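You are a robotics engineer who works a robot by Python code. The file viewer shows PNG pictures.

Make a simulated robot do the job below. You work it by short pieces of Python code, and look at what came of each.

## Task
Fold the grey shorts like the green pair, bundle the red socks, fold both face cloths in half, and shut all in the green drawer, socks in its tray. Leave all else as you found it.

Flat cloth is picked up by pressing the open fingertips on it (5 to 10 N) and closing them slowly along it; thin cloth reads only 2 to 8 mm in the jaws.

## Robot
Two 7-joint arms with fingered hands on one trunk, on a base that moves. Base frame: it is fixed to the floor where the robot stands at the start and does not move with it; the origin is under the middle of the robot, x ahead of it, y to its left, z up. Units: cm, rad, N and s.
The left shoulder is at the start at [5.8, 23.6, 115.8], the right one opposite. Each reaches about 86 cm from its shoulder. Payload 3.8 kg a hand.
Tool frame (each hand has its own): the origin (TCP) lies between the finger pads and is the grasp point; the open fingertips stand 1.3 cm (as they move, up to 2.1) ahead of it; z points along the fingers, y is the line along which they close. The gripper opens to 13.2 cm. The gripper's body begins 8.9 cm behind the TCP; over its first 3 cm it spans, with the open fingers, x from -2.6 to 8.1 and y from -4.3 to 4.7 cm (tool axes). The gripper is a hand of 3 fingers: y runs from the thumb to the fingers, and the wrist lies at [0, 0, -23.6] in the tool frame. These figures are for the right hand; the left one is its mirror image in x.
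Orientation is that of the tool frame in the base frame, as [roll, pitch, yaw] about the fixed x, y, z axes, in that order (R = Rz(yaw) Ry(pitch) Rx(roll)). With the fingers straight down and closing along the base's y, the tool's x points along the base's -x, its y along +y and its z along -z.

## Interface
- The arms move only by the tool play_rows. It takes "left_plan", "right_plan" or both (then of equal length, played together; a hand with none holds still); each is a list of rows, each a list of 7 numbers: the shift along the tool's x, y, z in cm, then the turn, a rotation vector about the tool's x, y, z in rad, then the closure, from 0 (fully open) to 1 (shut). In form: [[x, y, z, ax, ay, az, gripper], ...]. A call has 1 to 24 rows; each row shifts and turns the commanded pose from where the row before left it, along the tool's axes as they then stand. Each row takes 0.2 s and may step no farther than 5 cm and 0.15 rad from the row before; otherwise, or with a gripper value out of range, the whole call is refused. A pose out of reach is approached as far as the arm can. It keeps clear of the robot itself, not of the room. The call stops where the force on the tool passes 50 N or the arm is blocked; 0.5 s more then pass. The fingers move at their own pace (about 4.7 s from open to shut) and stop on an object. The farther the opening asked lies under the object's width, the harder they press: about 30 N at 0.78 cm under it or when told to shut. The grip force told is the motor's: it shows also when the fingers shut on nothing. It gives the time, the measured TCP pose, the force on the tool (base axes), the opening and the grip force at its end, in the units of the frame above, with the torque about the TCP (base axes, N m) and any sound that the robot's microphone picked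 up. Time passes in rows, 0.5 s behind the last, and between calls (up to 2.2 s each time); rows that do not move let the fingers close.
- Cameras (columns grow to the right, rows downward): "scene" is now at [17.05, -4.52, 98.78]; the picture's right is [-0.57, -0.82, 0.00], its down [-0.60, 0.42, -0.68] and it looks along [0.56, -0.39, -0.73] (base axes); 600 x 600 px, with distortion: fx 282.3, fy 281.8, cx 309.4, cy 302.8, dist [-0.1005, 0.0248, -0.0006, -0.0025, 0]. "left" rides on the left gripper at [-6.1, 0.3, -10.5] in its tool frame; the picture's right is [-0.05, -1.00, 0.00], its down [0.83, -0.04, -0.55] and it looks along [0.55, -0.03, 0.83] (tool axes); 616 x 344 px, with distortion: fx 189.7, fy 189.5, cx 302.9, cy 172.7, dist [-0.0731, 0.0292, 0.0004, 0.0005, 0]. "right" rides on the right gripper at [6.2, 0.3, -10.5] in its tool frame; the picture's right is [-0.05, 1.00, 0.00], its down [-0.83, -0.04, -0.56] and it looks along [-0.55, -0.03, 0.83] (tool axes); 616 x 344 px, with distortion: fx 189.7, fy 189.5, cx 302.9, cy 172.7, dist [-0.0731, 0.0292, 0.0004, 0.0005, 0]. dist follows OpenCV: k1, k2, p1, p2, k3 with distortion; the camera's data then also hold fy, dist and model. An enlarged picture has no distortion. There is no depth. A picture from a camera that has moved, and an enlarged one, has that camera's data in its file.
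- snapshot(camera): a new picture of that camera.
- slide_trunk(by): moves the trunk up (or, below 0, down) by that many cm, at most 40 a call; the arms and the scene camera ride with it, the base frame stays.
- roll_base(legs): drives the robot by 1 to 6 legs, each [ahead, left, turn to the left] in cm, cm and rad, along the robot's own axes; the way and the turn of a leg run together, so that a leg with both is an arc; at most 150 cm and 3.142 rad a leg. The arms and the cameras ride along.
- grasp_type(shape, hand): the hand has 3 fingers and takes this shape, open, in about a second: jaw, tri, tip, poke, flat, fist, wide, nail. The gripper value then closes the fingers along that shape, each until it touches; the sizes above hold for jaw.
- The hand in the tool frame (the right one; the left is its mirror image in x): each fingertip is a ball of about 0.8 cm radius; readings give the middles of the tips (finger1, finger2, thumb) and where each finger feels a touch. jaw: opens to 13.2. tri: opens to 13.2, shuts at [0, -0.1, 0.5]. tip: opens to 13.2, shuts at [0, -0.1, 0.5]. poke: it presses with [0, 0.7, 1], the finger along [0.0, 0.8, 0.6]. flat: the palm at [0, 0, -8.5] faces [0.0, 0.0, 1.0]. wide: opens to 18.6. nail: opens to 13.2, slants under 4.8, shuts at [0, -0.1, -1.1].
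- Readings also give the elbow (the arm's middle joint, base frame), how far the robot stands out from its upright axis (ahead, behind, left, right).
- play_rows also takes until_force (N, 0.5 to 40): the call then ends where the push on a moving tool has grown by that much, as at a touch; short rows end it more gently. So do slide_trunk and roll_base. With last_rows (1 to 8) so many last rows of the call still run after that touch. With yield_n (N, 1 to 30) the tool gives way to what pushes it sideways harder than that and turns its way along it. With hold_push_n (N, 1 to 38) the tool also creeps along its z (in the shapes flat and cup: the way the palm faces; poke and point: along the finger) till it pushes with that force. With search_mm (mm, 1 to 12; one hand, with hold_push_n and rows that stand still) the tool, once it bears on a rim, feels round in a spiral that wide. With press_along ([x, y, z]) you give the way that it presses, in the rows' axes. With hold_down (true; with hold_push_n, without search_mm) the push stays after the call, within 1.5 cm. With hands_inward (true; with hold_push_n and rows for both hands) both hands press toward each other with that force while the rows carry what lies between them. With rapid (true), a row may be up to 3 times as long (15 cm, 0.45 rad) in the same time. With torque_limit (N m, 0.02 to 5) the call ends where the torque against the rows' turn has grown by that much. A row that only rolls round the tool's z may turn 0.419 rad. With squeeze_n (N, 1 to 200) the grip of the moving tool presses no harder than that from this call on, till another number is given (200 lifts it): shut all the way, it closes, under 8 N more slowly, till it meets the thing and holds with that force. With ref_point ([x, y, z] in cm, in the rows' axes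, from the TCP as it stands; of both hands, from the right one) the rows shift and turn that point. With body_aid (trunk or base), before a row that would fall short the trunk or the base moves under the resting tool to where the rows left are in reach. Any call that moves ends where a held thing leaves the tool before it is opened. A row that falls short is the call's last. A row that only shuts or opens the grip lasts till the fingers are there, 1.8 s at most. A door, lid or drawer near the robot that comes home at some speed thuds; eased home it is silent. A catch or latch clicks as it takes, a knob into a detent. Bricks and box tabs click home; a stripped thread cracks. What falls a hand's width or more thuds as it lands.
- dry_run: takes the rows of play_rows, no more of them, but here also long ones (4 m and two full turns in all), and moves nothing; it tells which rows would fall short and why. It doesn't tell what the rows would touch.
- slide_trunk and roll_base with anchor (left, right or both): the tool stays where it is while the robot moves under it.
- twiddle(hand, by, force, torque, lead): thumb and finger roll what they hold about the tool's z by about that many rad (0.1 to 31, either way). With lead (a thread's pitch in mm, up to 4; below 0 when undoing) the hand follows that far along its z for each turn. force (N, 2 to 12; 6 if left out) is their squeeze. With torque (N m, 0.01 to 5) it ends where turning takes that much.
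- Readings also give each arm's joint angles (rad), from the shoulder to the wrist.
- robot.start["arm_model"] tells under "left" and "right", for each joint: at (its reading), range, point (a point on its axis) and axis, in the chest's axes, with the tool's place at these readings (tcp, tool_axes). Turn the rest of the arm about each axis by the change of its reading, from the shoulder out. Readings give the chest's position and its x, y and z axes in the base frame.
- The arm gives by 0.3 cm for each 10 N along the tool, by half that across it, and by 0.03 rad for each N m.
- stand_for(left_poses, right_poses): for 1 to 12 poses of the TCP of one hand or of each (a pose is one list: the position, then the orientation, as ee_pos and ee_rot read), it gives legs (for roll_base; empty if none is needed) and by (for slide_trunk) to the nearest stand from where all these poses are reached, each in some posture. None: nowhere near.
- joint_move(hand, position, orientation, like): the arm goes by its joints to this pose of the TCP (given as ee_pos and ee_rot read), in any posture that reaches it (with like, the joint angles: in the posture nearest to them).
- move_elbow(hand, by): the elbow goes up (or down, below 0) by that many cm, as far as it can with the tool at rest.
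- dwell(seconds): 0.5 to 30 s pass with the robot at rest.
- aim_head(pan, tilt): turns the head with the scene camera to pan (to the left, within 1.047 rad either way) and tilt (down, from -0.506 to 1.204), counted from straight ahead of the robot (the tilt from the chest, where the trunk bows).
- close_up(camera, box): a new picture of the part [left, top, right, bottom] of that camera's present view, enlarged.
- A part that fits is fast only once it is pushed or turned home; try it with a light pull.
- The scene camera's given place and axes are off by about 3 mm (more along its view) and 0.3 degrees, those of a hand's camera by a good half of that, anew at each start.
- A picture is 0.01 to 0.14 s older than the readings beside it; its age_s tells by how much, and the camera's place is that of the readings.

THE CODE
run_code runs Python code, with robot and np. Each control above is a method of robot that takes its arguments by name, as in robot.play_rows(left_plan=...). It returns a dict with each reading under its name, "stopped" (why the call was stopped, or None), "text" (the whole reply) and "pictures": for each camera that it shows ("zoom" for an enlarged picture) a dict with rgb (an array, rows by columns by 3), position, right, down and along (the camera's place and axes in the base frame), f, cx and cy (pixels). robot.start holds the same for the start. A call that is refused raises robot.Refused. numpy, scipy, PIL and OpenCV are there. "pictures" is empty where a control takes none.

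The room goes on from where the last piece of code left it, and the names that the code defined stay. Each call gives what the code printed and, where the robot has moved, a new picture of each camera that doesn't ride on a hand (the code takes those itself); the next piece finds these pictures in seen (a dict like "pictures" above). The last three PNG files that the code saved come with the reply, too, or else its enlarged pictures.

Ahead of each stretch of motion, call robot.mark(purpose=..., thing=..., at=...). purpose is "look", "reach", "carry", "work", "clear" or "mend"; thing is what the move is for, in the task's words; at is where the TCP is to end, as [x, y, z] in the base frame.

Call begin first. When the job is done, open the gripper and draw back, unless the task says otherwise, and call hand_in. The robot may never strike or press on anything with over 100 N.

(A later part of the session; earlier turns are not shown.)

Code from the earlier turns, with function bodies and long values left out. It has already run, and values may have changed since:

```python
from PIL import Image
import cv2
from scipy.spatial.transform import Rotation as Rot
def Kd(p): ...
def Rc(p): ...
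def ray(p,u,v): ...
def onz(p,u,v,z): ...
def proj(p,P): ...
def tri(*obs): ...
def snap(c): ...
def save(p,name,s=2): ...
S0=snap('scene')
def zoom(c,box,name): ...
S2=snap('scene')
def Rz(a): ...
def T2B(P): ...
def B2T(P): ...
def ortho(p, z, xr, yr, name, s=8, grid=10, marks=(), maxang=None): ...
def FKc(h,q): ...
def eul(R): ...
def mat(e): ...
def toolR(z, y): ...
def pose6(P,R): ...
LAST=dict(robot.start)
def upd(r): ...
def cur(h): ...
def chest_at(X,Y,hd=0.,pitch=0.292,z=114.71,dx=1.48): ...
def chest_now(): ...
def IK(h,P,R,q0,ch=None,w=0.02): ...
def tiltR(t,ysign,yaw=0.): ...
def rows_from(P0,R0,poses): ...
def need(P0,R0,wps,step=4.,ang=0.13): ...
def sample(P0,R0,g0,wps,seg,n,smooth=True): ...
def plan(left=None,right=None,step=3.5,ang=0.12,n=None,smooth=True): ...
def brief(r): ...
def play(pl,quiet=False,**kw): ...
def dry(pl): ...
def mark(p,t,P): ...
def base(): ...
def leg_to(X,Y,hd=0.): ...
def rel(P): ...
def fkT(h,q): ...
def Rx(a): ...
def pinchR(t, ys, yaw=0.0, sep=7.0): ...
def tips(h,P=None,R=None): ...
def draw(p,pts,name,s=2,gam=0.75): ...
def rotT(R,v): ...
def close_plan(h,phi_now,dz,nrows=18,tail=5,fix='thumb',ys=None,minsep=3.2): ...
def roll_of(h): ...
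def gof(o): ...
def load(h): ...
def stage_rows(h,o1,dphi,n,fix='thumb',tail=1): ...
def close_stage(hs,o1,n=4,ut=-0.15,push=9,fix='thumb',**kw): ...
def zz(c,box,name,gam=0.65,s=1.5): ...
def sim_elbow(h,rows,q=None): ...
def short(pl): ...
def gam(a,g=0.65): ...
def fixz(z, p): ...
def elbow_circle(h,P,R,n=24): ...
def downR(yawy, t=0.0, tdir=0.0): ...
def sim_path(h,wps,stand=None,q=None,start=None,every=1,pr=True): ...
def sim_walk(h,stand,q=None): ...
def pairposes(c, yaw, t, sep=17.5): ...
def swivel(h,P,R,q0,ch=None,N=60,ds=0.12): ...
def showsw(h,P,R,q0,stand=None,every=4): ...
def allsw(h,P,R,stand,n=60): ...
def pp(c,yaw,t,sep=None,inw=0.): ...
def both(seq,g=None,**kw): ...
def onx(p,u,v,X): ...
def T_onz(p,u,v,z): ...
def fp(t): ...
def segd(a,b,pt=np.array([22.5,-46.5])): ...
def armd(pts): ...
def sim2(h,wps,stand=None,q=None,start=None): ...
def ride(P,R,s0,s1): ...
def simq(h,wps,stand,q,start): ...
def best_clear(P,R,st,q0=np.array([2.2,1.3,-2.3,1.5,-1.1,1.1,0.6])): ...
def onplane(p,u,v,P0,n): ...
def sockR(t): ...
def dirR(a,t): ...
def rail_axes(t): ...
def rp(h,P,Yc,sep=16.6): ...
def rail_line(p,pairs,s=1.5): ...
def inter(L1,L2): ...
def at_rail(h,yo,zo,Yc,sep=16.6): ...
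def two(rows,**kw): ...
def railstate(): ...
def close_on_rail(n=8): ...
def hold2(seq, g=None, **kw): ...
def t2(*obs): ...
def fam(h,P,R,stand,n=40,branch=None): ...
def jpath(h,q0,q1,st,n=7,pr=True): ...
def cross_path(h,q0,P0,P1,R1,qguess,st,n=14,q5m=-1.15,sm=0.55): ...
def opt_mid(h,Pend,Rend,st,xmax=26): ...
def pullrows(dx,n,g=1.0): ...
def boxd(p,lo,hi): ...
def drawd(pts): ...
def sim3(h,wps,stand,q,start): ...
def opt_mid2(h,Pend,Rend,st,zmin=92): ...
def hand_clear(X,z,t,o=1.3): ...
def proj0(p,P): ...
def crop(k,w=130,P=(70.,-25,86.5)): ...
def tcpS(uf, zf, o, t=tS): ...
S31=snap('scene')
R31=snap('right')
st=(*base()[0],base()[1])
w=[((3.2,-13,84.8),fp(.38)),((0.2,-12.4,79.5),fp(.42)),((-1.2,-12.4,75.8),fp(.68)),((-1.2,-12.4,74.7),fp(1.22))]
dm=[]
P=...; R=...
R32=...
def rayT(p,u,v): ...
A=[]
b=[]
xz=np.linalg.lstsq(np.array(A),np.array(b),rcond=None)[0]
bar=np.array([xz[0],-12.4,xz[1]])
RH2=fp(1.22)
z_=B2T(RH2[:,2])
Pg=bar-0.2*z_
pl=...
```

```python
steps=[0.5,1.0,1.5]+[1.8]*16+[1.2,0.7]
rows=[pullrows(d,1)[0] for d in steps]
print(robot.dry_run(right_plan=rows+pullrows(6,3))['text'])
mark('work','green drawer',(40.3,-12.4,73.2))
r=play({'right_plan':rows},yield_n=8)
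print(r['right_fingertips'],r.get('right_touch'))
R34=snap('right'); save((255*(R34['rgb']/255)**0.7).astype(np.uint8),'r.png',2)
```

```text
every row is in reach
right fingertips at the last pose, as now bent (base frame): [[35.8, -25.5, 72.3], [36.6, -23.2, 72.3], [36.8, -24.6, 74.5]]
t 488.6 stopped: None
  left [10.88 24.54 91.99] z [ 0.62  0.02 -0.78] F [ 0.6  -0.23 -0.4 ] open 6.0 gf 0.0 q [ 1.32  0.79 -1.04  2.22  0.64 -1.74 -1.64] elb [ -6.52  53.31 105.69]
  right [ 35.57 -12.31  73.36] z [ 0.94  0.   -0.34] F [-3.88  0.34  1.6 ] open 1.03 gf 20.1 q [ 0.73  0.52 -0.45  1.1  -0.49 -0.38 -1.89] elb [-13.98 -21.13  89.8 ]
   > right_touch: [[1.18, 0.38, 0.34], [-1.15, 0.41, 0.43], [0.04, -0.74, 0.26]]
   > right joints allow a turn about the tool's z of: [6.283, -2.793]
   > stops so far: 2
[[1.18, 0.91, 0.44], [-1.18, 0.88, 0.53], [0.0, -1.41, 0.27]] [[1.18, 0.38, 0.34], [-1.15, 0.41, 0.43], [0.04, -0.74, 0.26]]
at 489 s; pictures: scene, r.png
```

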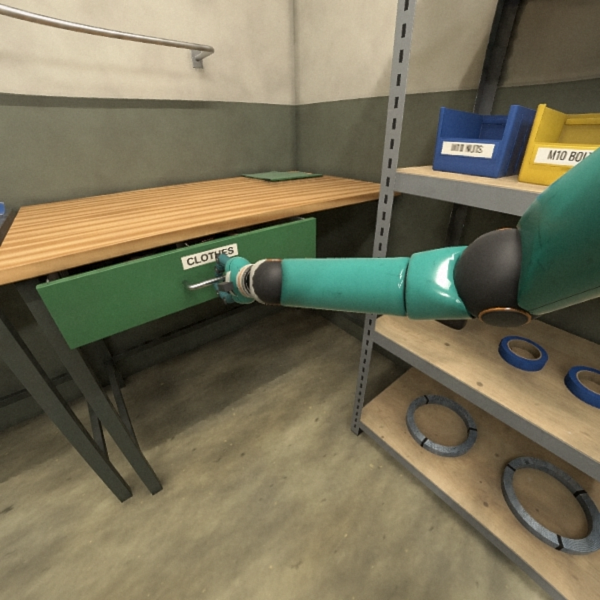

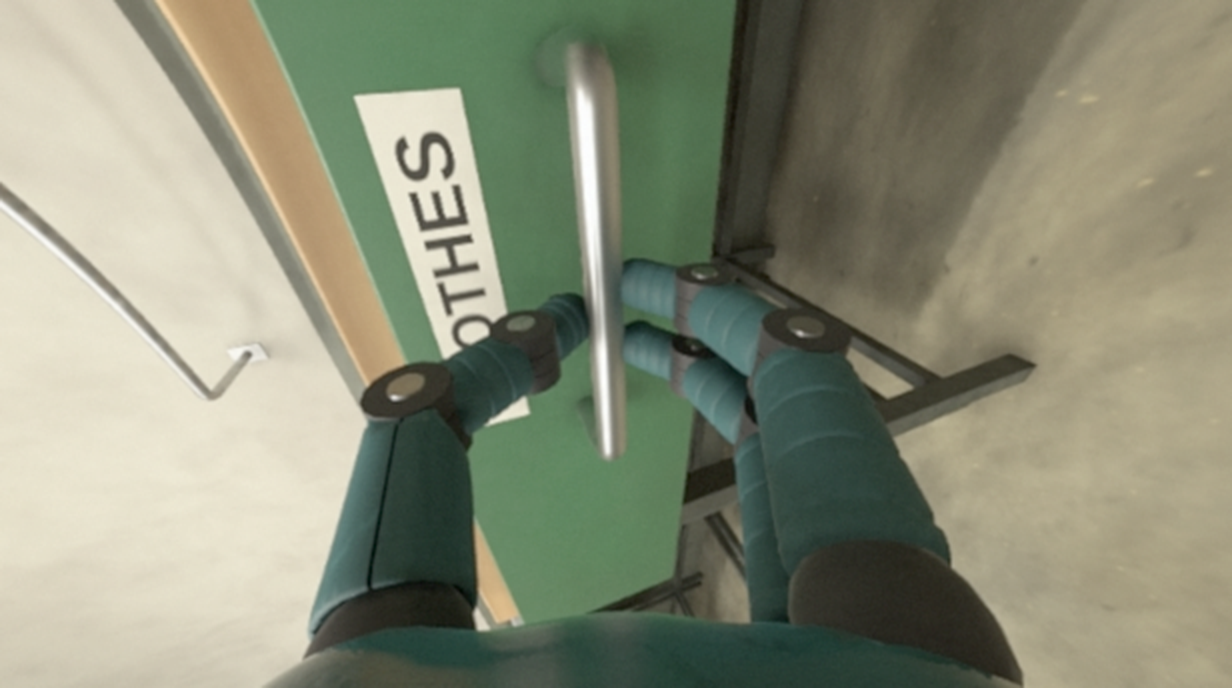

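```python
steps=[0.5]*7+[0.3]*9
r=play({'right_plan':[pullrows(d,1)[0] for d in steps]},until_force=12)
print(r['right_fingertips'],r.get('right_touch'))
R35=snap('right'); save((255*(R35['rgb']/255)**0.7).astype(np.uint8),'r.png',2)
Zs=zz('scene',[0,200,340,380],'zs.png',0.6,1.8)
```

```text
t 492.7 stopped: stopped in row 16 (right hand): the held thing left the tool; the commanded pose is now the measured one
  left [10.91 24.52 91.98] z [ 0.62  0.02 -0.78] F [ 0.57 -0.13 -0.3 ] open 6.0 gf 0.0 q [ 1.32  0.79 -1.04  2.22  0.64 -1.74 -1.64] elb [ -6.56  53.41 105.68]
  right [ 41.92 -12.35  73.37] z [ 0.94  0.   -0.33] F [0.19 0.06 0.2 ] open 0.0 gf 6.9 q [ 0.98  0.35 -0.22  0.59 -0.84 -0.12 -1.78] elb [ -7.8  -14.43  92.99]
   > right joints allow a turn about the tool's z of: [6.283, -2.793]
   > heard: click
   > stops so far: 2
   > stopped in row 16 (right hand): the held thing left the tool; the commanded pose is now the measured one
[[1.21, 0.75, 0.54], [-1.15, 0.63, 0.39], [-0.05, -0.73, 0.36]] None
at 493 s; pictures: scene, r.png, zs.png
```

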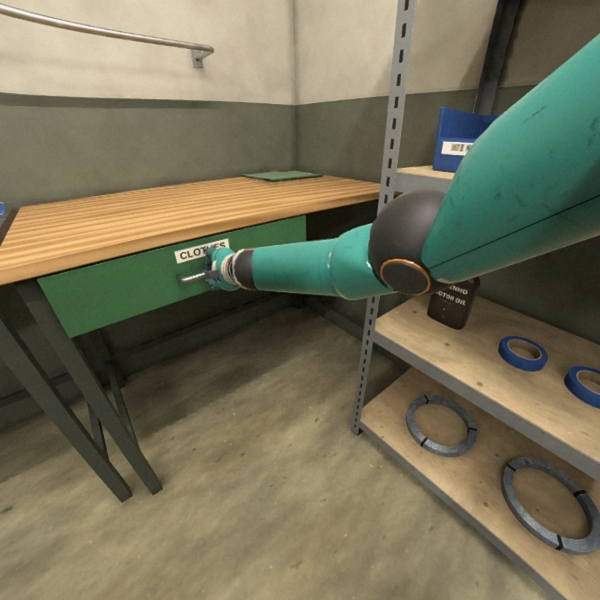

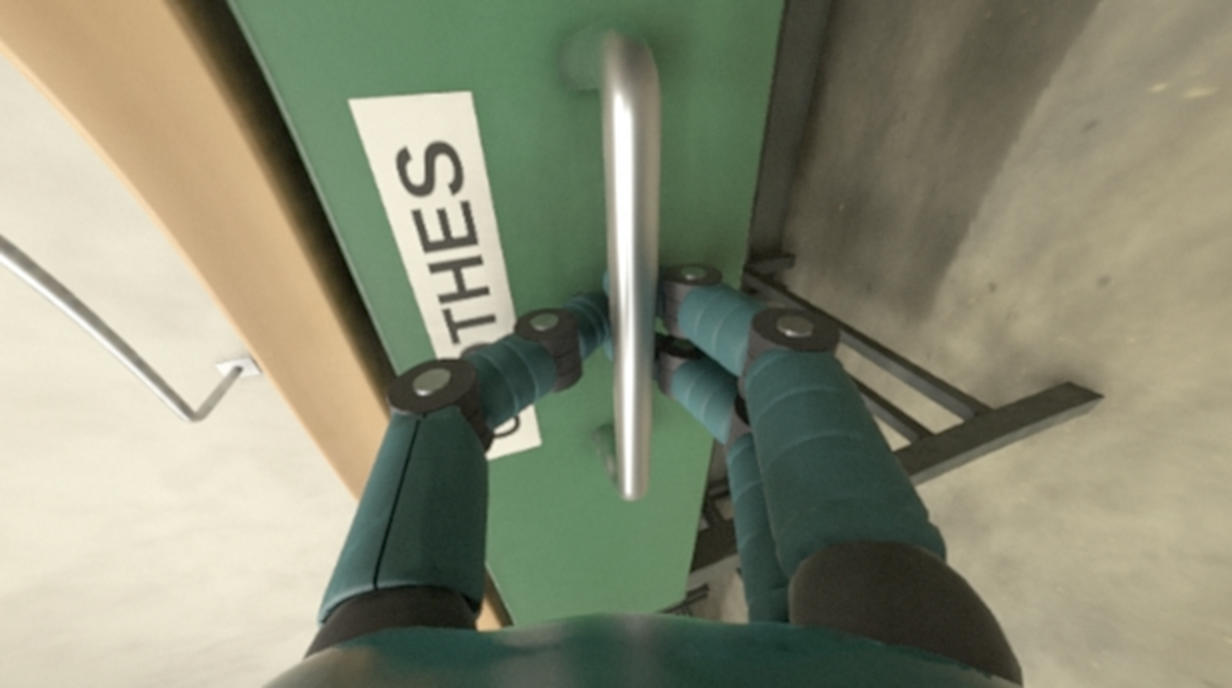

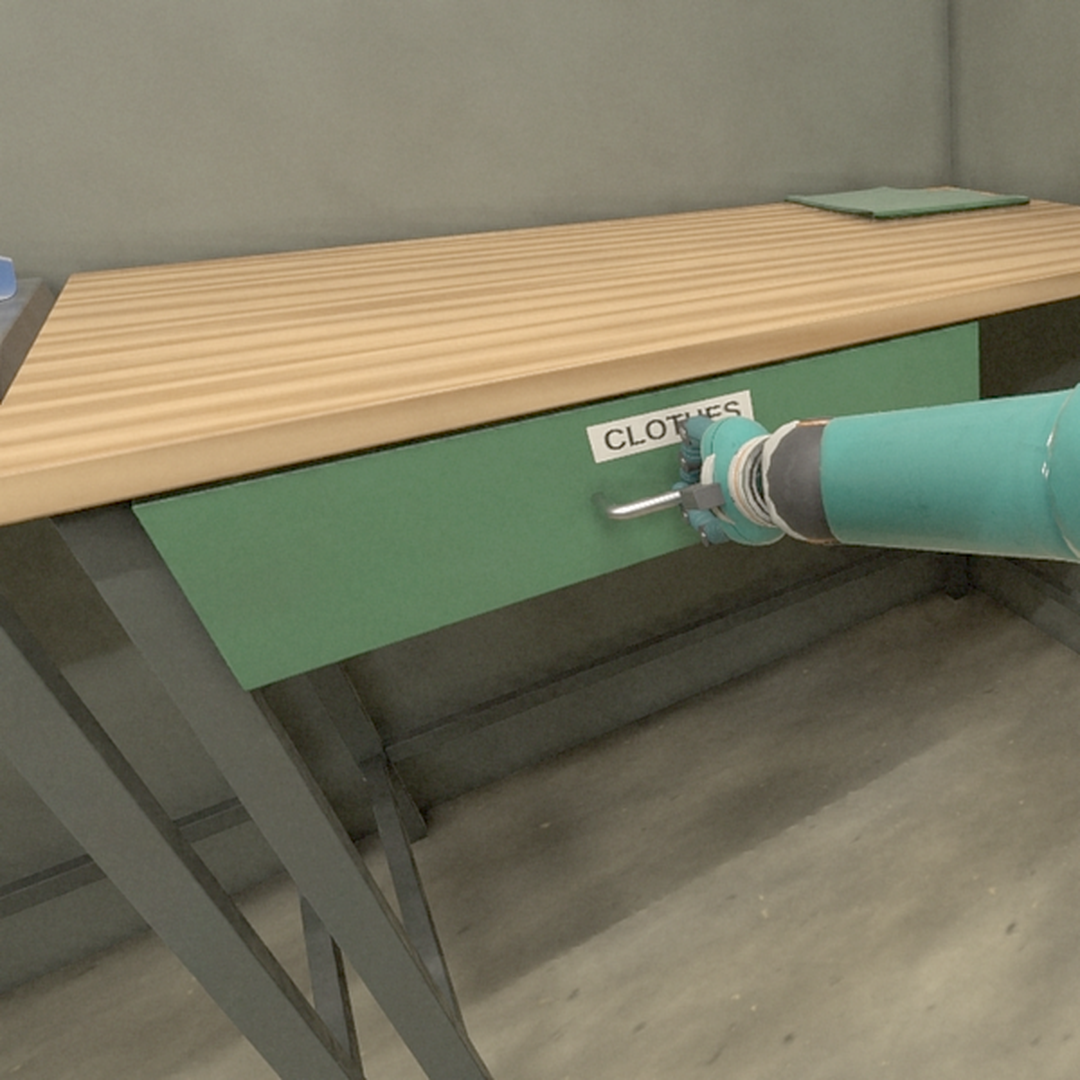

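```python
for u,v in [(630/2,180/2),(632/2,300/2)]:
    o,d=rayT(R35,u,v); print('bar ray',o,d,T_onz(R35,u,v,73.2))
P,R=cur('right')
mark('clear','green drawer',(22,-12.4,76))
r=play(plan(right=[(P+[-0.6,0,-0.15],R,gof(4.2))],n=8,smooth=False))
if r['right_opening']>3.5:
    w=[((34,-12.4,73.6),R,gof(5.5)),((22,-12.4,76),fp(1.1),gof(8))]
    r=play(plan(right=w,step=2.6))
R36=snap('right'); S36=snap('scene'); save((255*(R36['rgb']/255)**0.7).astype(np.uint8),'r.png',2)
Zs=zz('scene',[0,200,340,380],'zs.png',0.6,1.8)
```

```text
bar ray [ 31.89 -18.5   76.53] [ 0.91  0.18 -0.38] [ 39.92 -16.92  73.2 ]
bar ray [ 31.89 -18.5   76.53] [ 0.82  0.46 -0.34] [ 39.92 -14.02  73.2 ]
t 495.8 stopped: None
  left [10.9  24.52 91.99] z [ 0.62  0.02 -0.78] F [ 0.51  0.06 -0.4 ] open 6.0 gf 0.0 q [ 1.32  0.79 -1.04  2.22  0.64 -1.74 -1.64] elb [ -6.56  53.41 105.68]
  right [ 41.32 -12.31  73.18] z [ 0.94  0.   -0.33] F [-1.77 -0.04 -0.6 ] open 4.45 gf 0.0 q [ 0.95  0.37 -0.27  0.65 -0.77 -0.15 -1.79] elb [ -8.41 -15.15  92.4 ]
   > right_touch: [-, -, [0.37, -3.59, 1.32]]
   > right joints allow a turn about the tool's z of: [6.283, -2.793]
   > stops so far: 2
t 497.9 stopped: None
  left [10.93 24.54 91.97] z [ 0.62  0.02 -0.78] F [ 1.07 -0.08 -0.2 ] open 6.0 gf 0.1 q [ 1.32  0.79 -1.04  2.22  0.64 -1.74 -1.64] elb [ -6.56  53.41 105.68]
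  right [ 22.02 -12.46  76.07] z [ 0.89  0.   -0.46] F [ 0.22 -0.03  0.2 ] open 7.87 gf 0.1 q [ 0.44  0.79 -0.53  1.8  -0.22 -0.8  -1.98] elb [-22.57 -30.43  90.99]
   > right joints allow a turn about the tool's z of: [2.793, -2.618]
   > stops so far: 2
at 498 s; pictures: scene, r.png, zs.png
```

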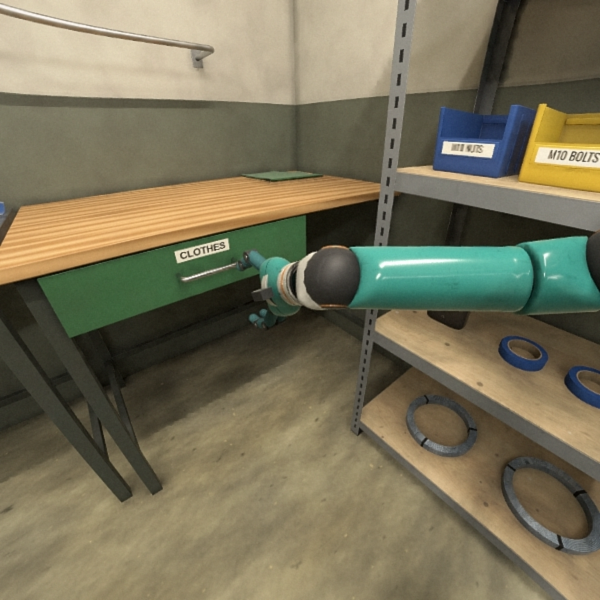

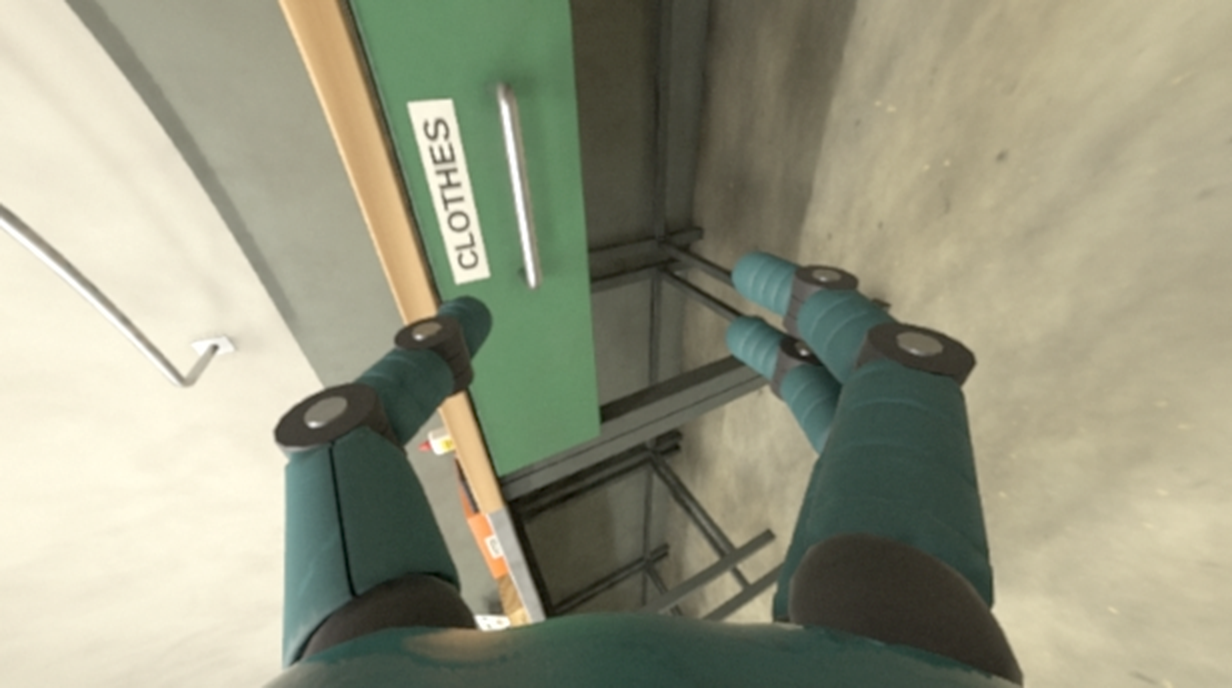

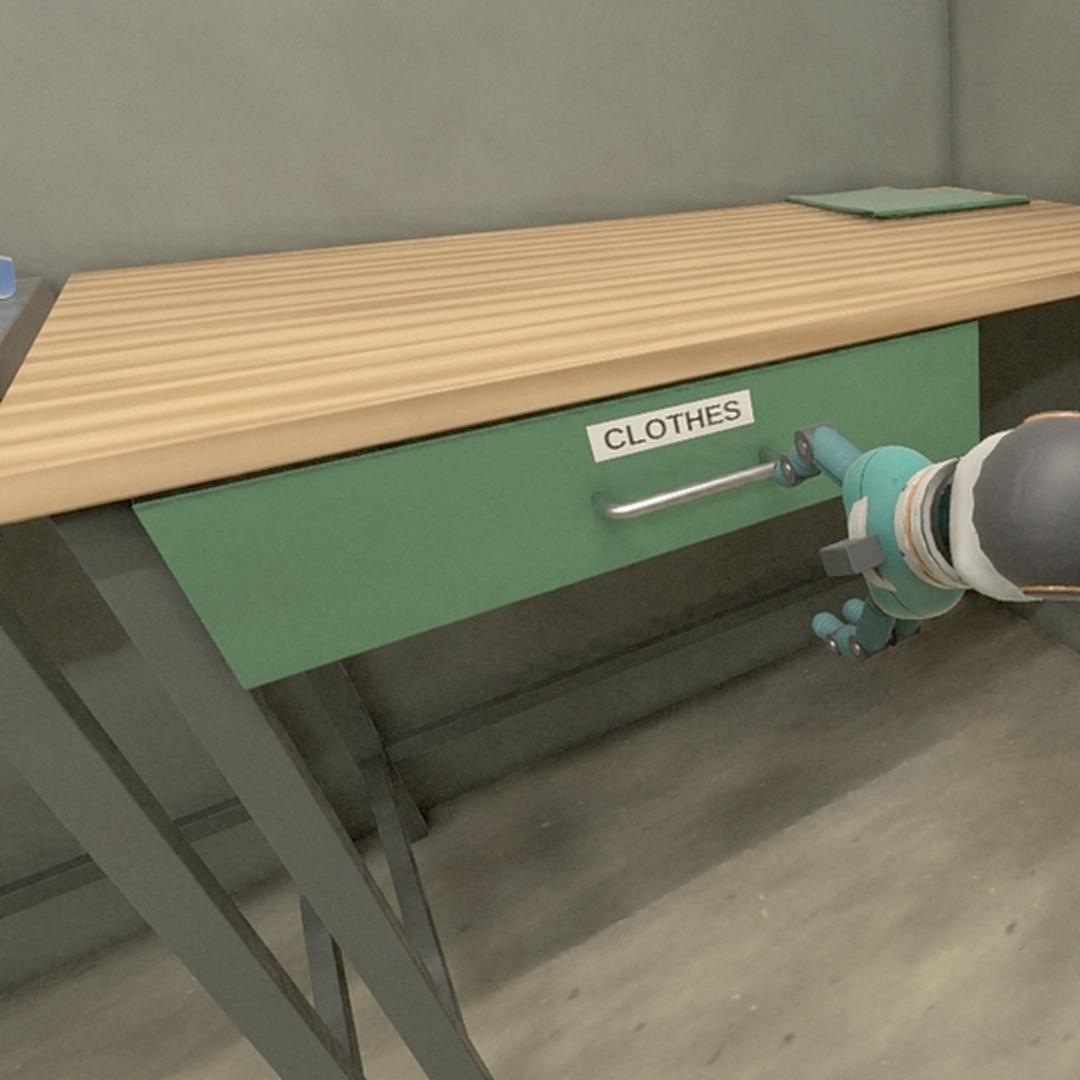

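```python
Zs=fixz(Zs,S36)
for n,(u,v),z in [('front TL',(133,505),80.4),('front TR',(978,323),80.4),('table top edge',(300,419),84.3),('table top edge',(900,298),84.3),('table under',(300,466),81.2),('table under',(900,331),81.2)]:
    print(n,T_onz(Zs,u/1.8,v/1.8,z))
A=[];b=[]
for p,u,v in [(R35,630/2,180/2),(R35,632/2,300/2),(R36,513/2,140/2),(R36,527/2,230/2),(Zs,660/1.8,502/1.8),(Zs,740/1.8,478/1.8)]:
    o,d=rayT(p,u,v); n=np.array([d[2],-d[0]]); n/=np.linalg.norm(n); A.append(n); b.append(n@o[[0,2]])
xz=np.linalg.lstsq(np.array(A),np.array(b),rcond=None)[0]; print('bar',xz,np.array(A)@xz-b)
# front views (plane X=43.5) then and now
def front(p,X=43.5):
    Y=np.arange(28,-50,-1/14); Z=np.arange(88,64,-1/14); ZZ,YY=np.meshgrid(Z,Y,indexing='ij')
    uv=proj(p,T2B(np.stack([np.full(YY.size,X),YY.ravel(),ZZ.ravel()],1))).reshape(len(Z),len(Y),2).astype(np.float32)
    return (255*(cv2.remap(p['rgb'],uv[...,0],uv[...,1],cv2.INTER_CUBIC)/255)**0.6).astype(np.uint8)
Image.fromarray(np.vstack([front(S2),front(S0),front(S36)])).save('cmp.png')
Zk=zz('scene',[400,60,600,260],'zk.png',0.7,1.2)
```

```text
front TL [44.35 18.88 80.4 ]
front TR [ 44.63 -44.21  80.4 ]
table top edge [41.3   9.87 84.3 ]
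table top edge [ 44.02 -34.64  84.3 ]
table under [42.5  10.88 81.2 ]
table under [ 44.6  -34.83  81.2 ]
bar [40.12 73.33] [-0.2  -0.2   0.05  0.04  0.12  0.19]
at 498 s; pictures: cmp.png, zk.png
```

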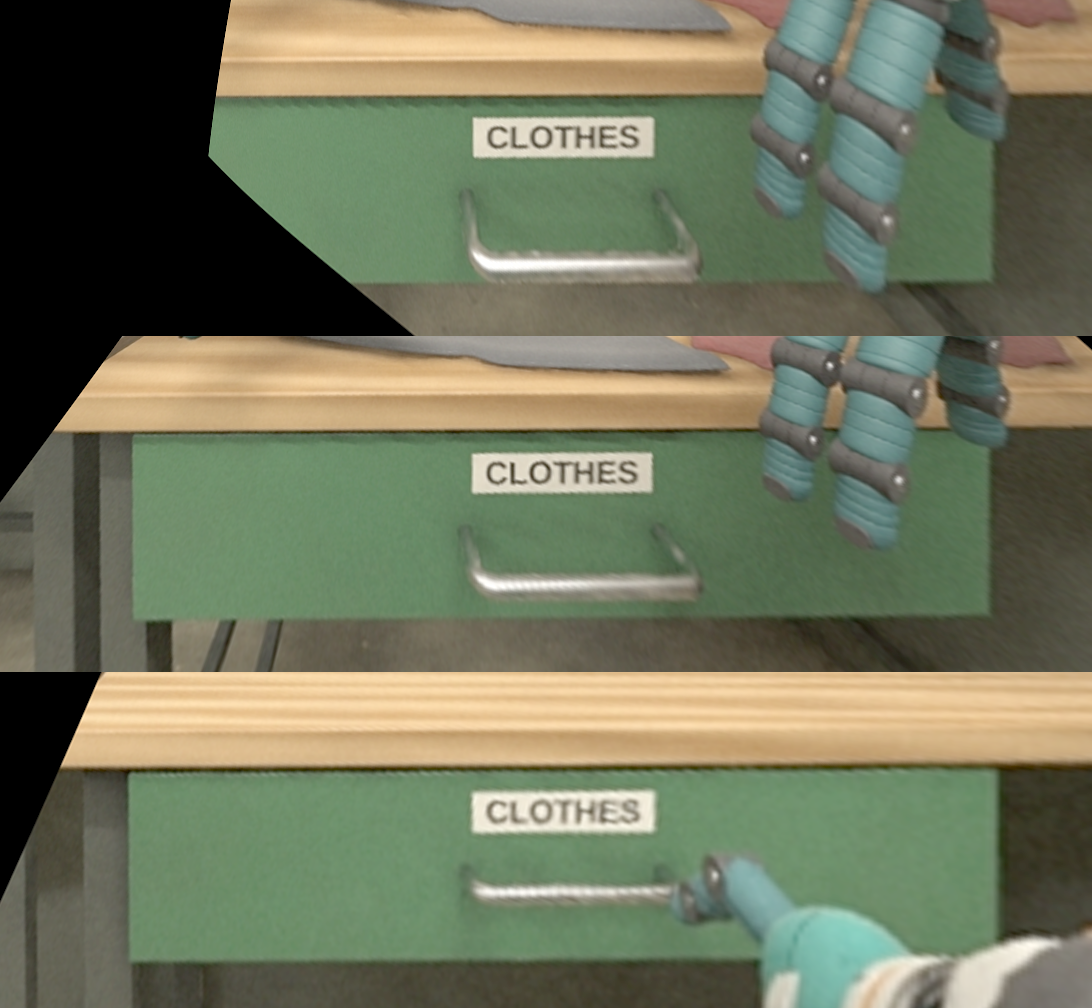

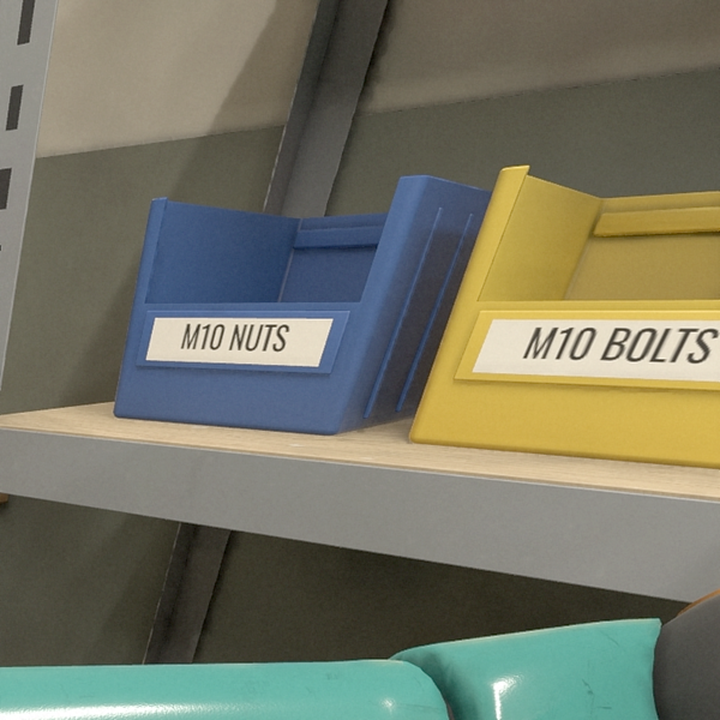

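Request:
hand_in()

```text
Handed in.
```

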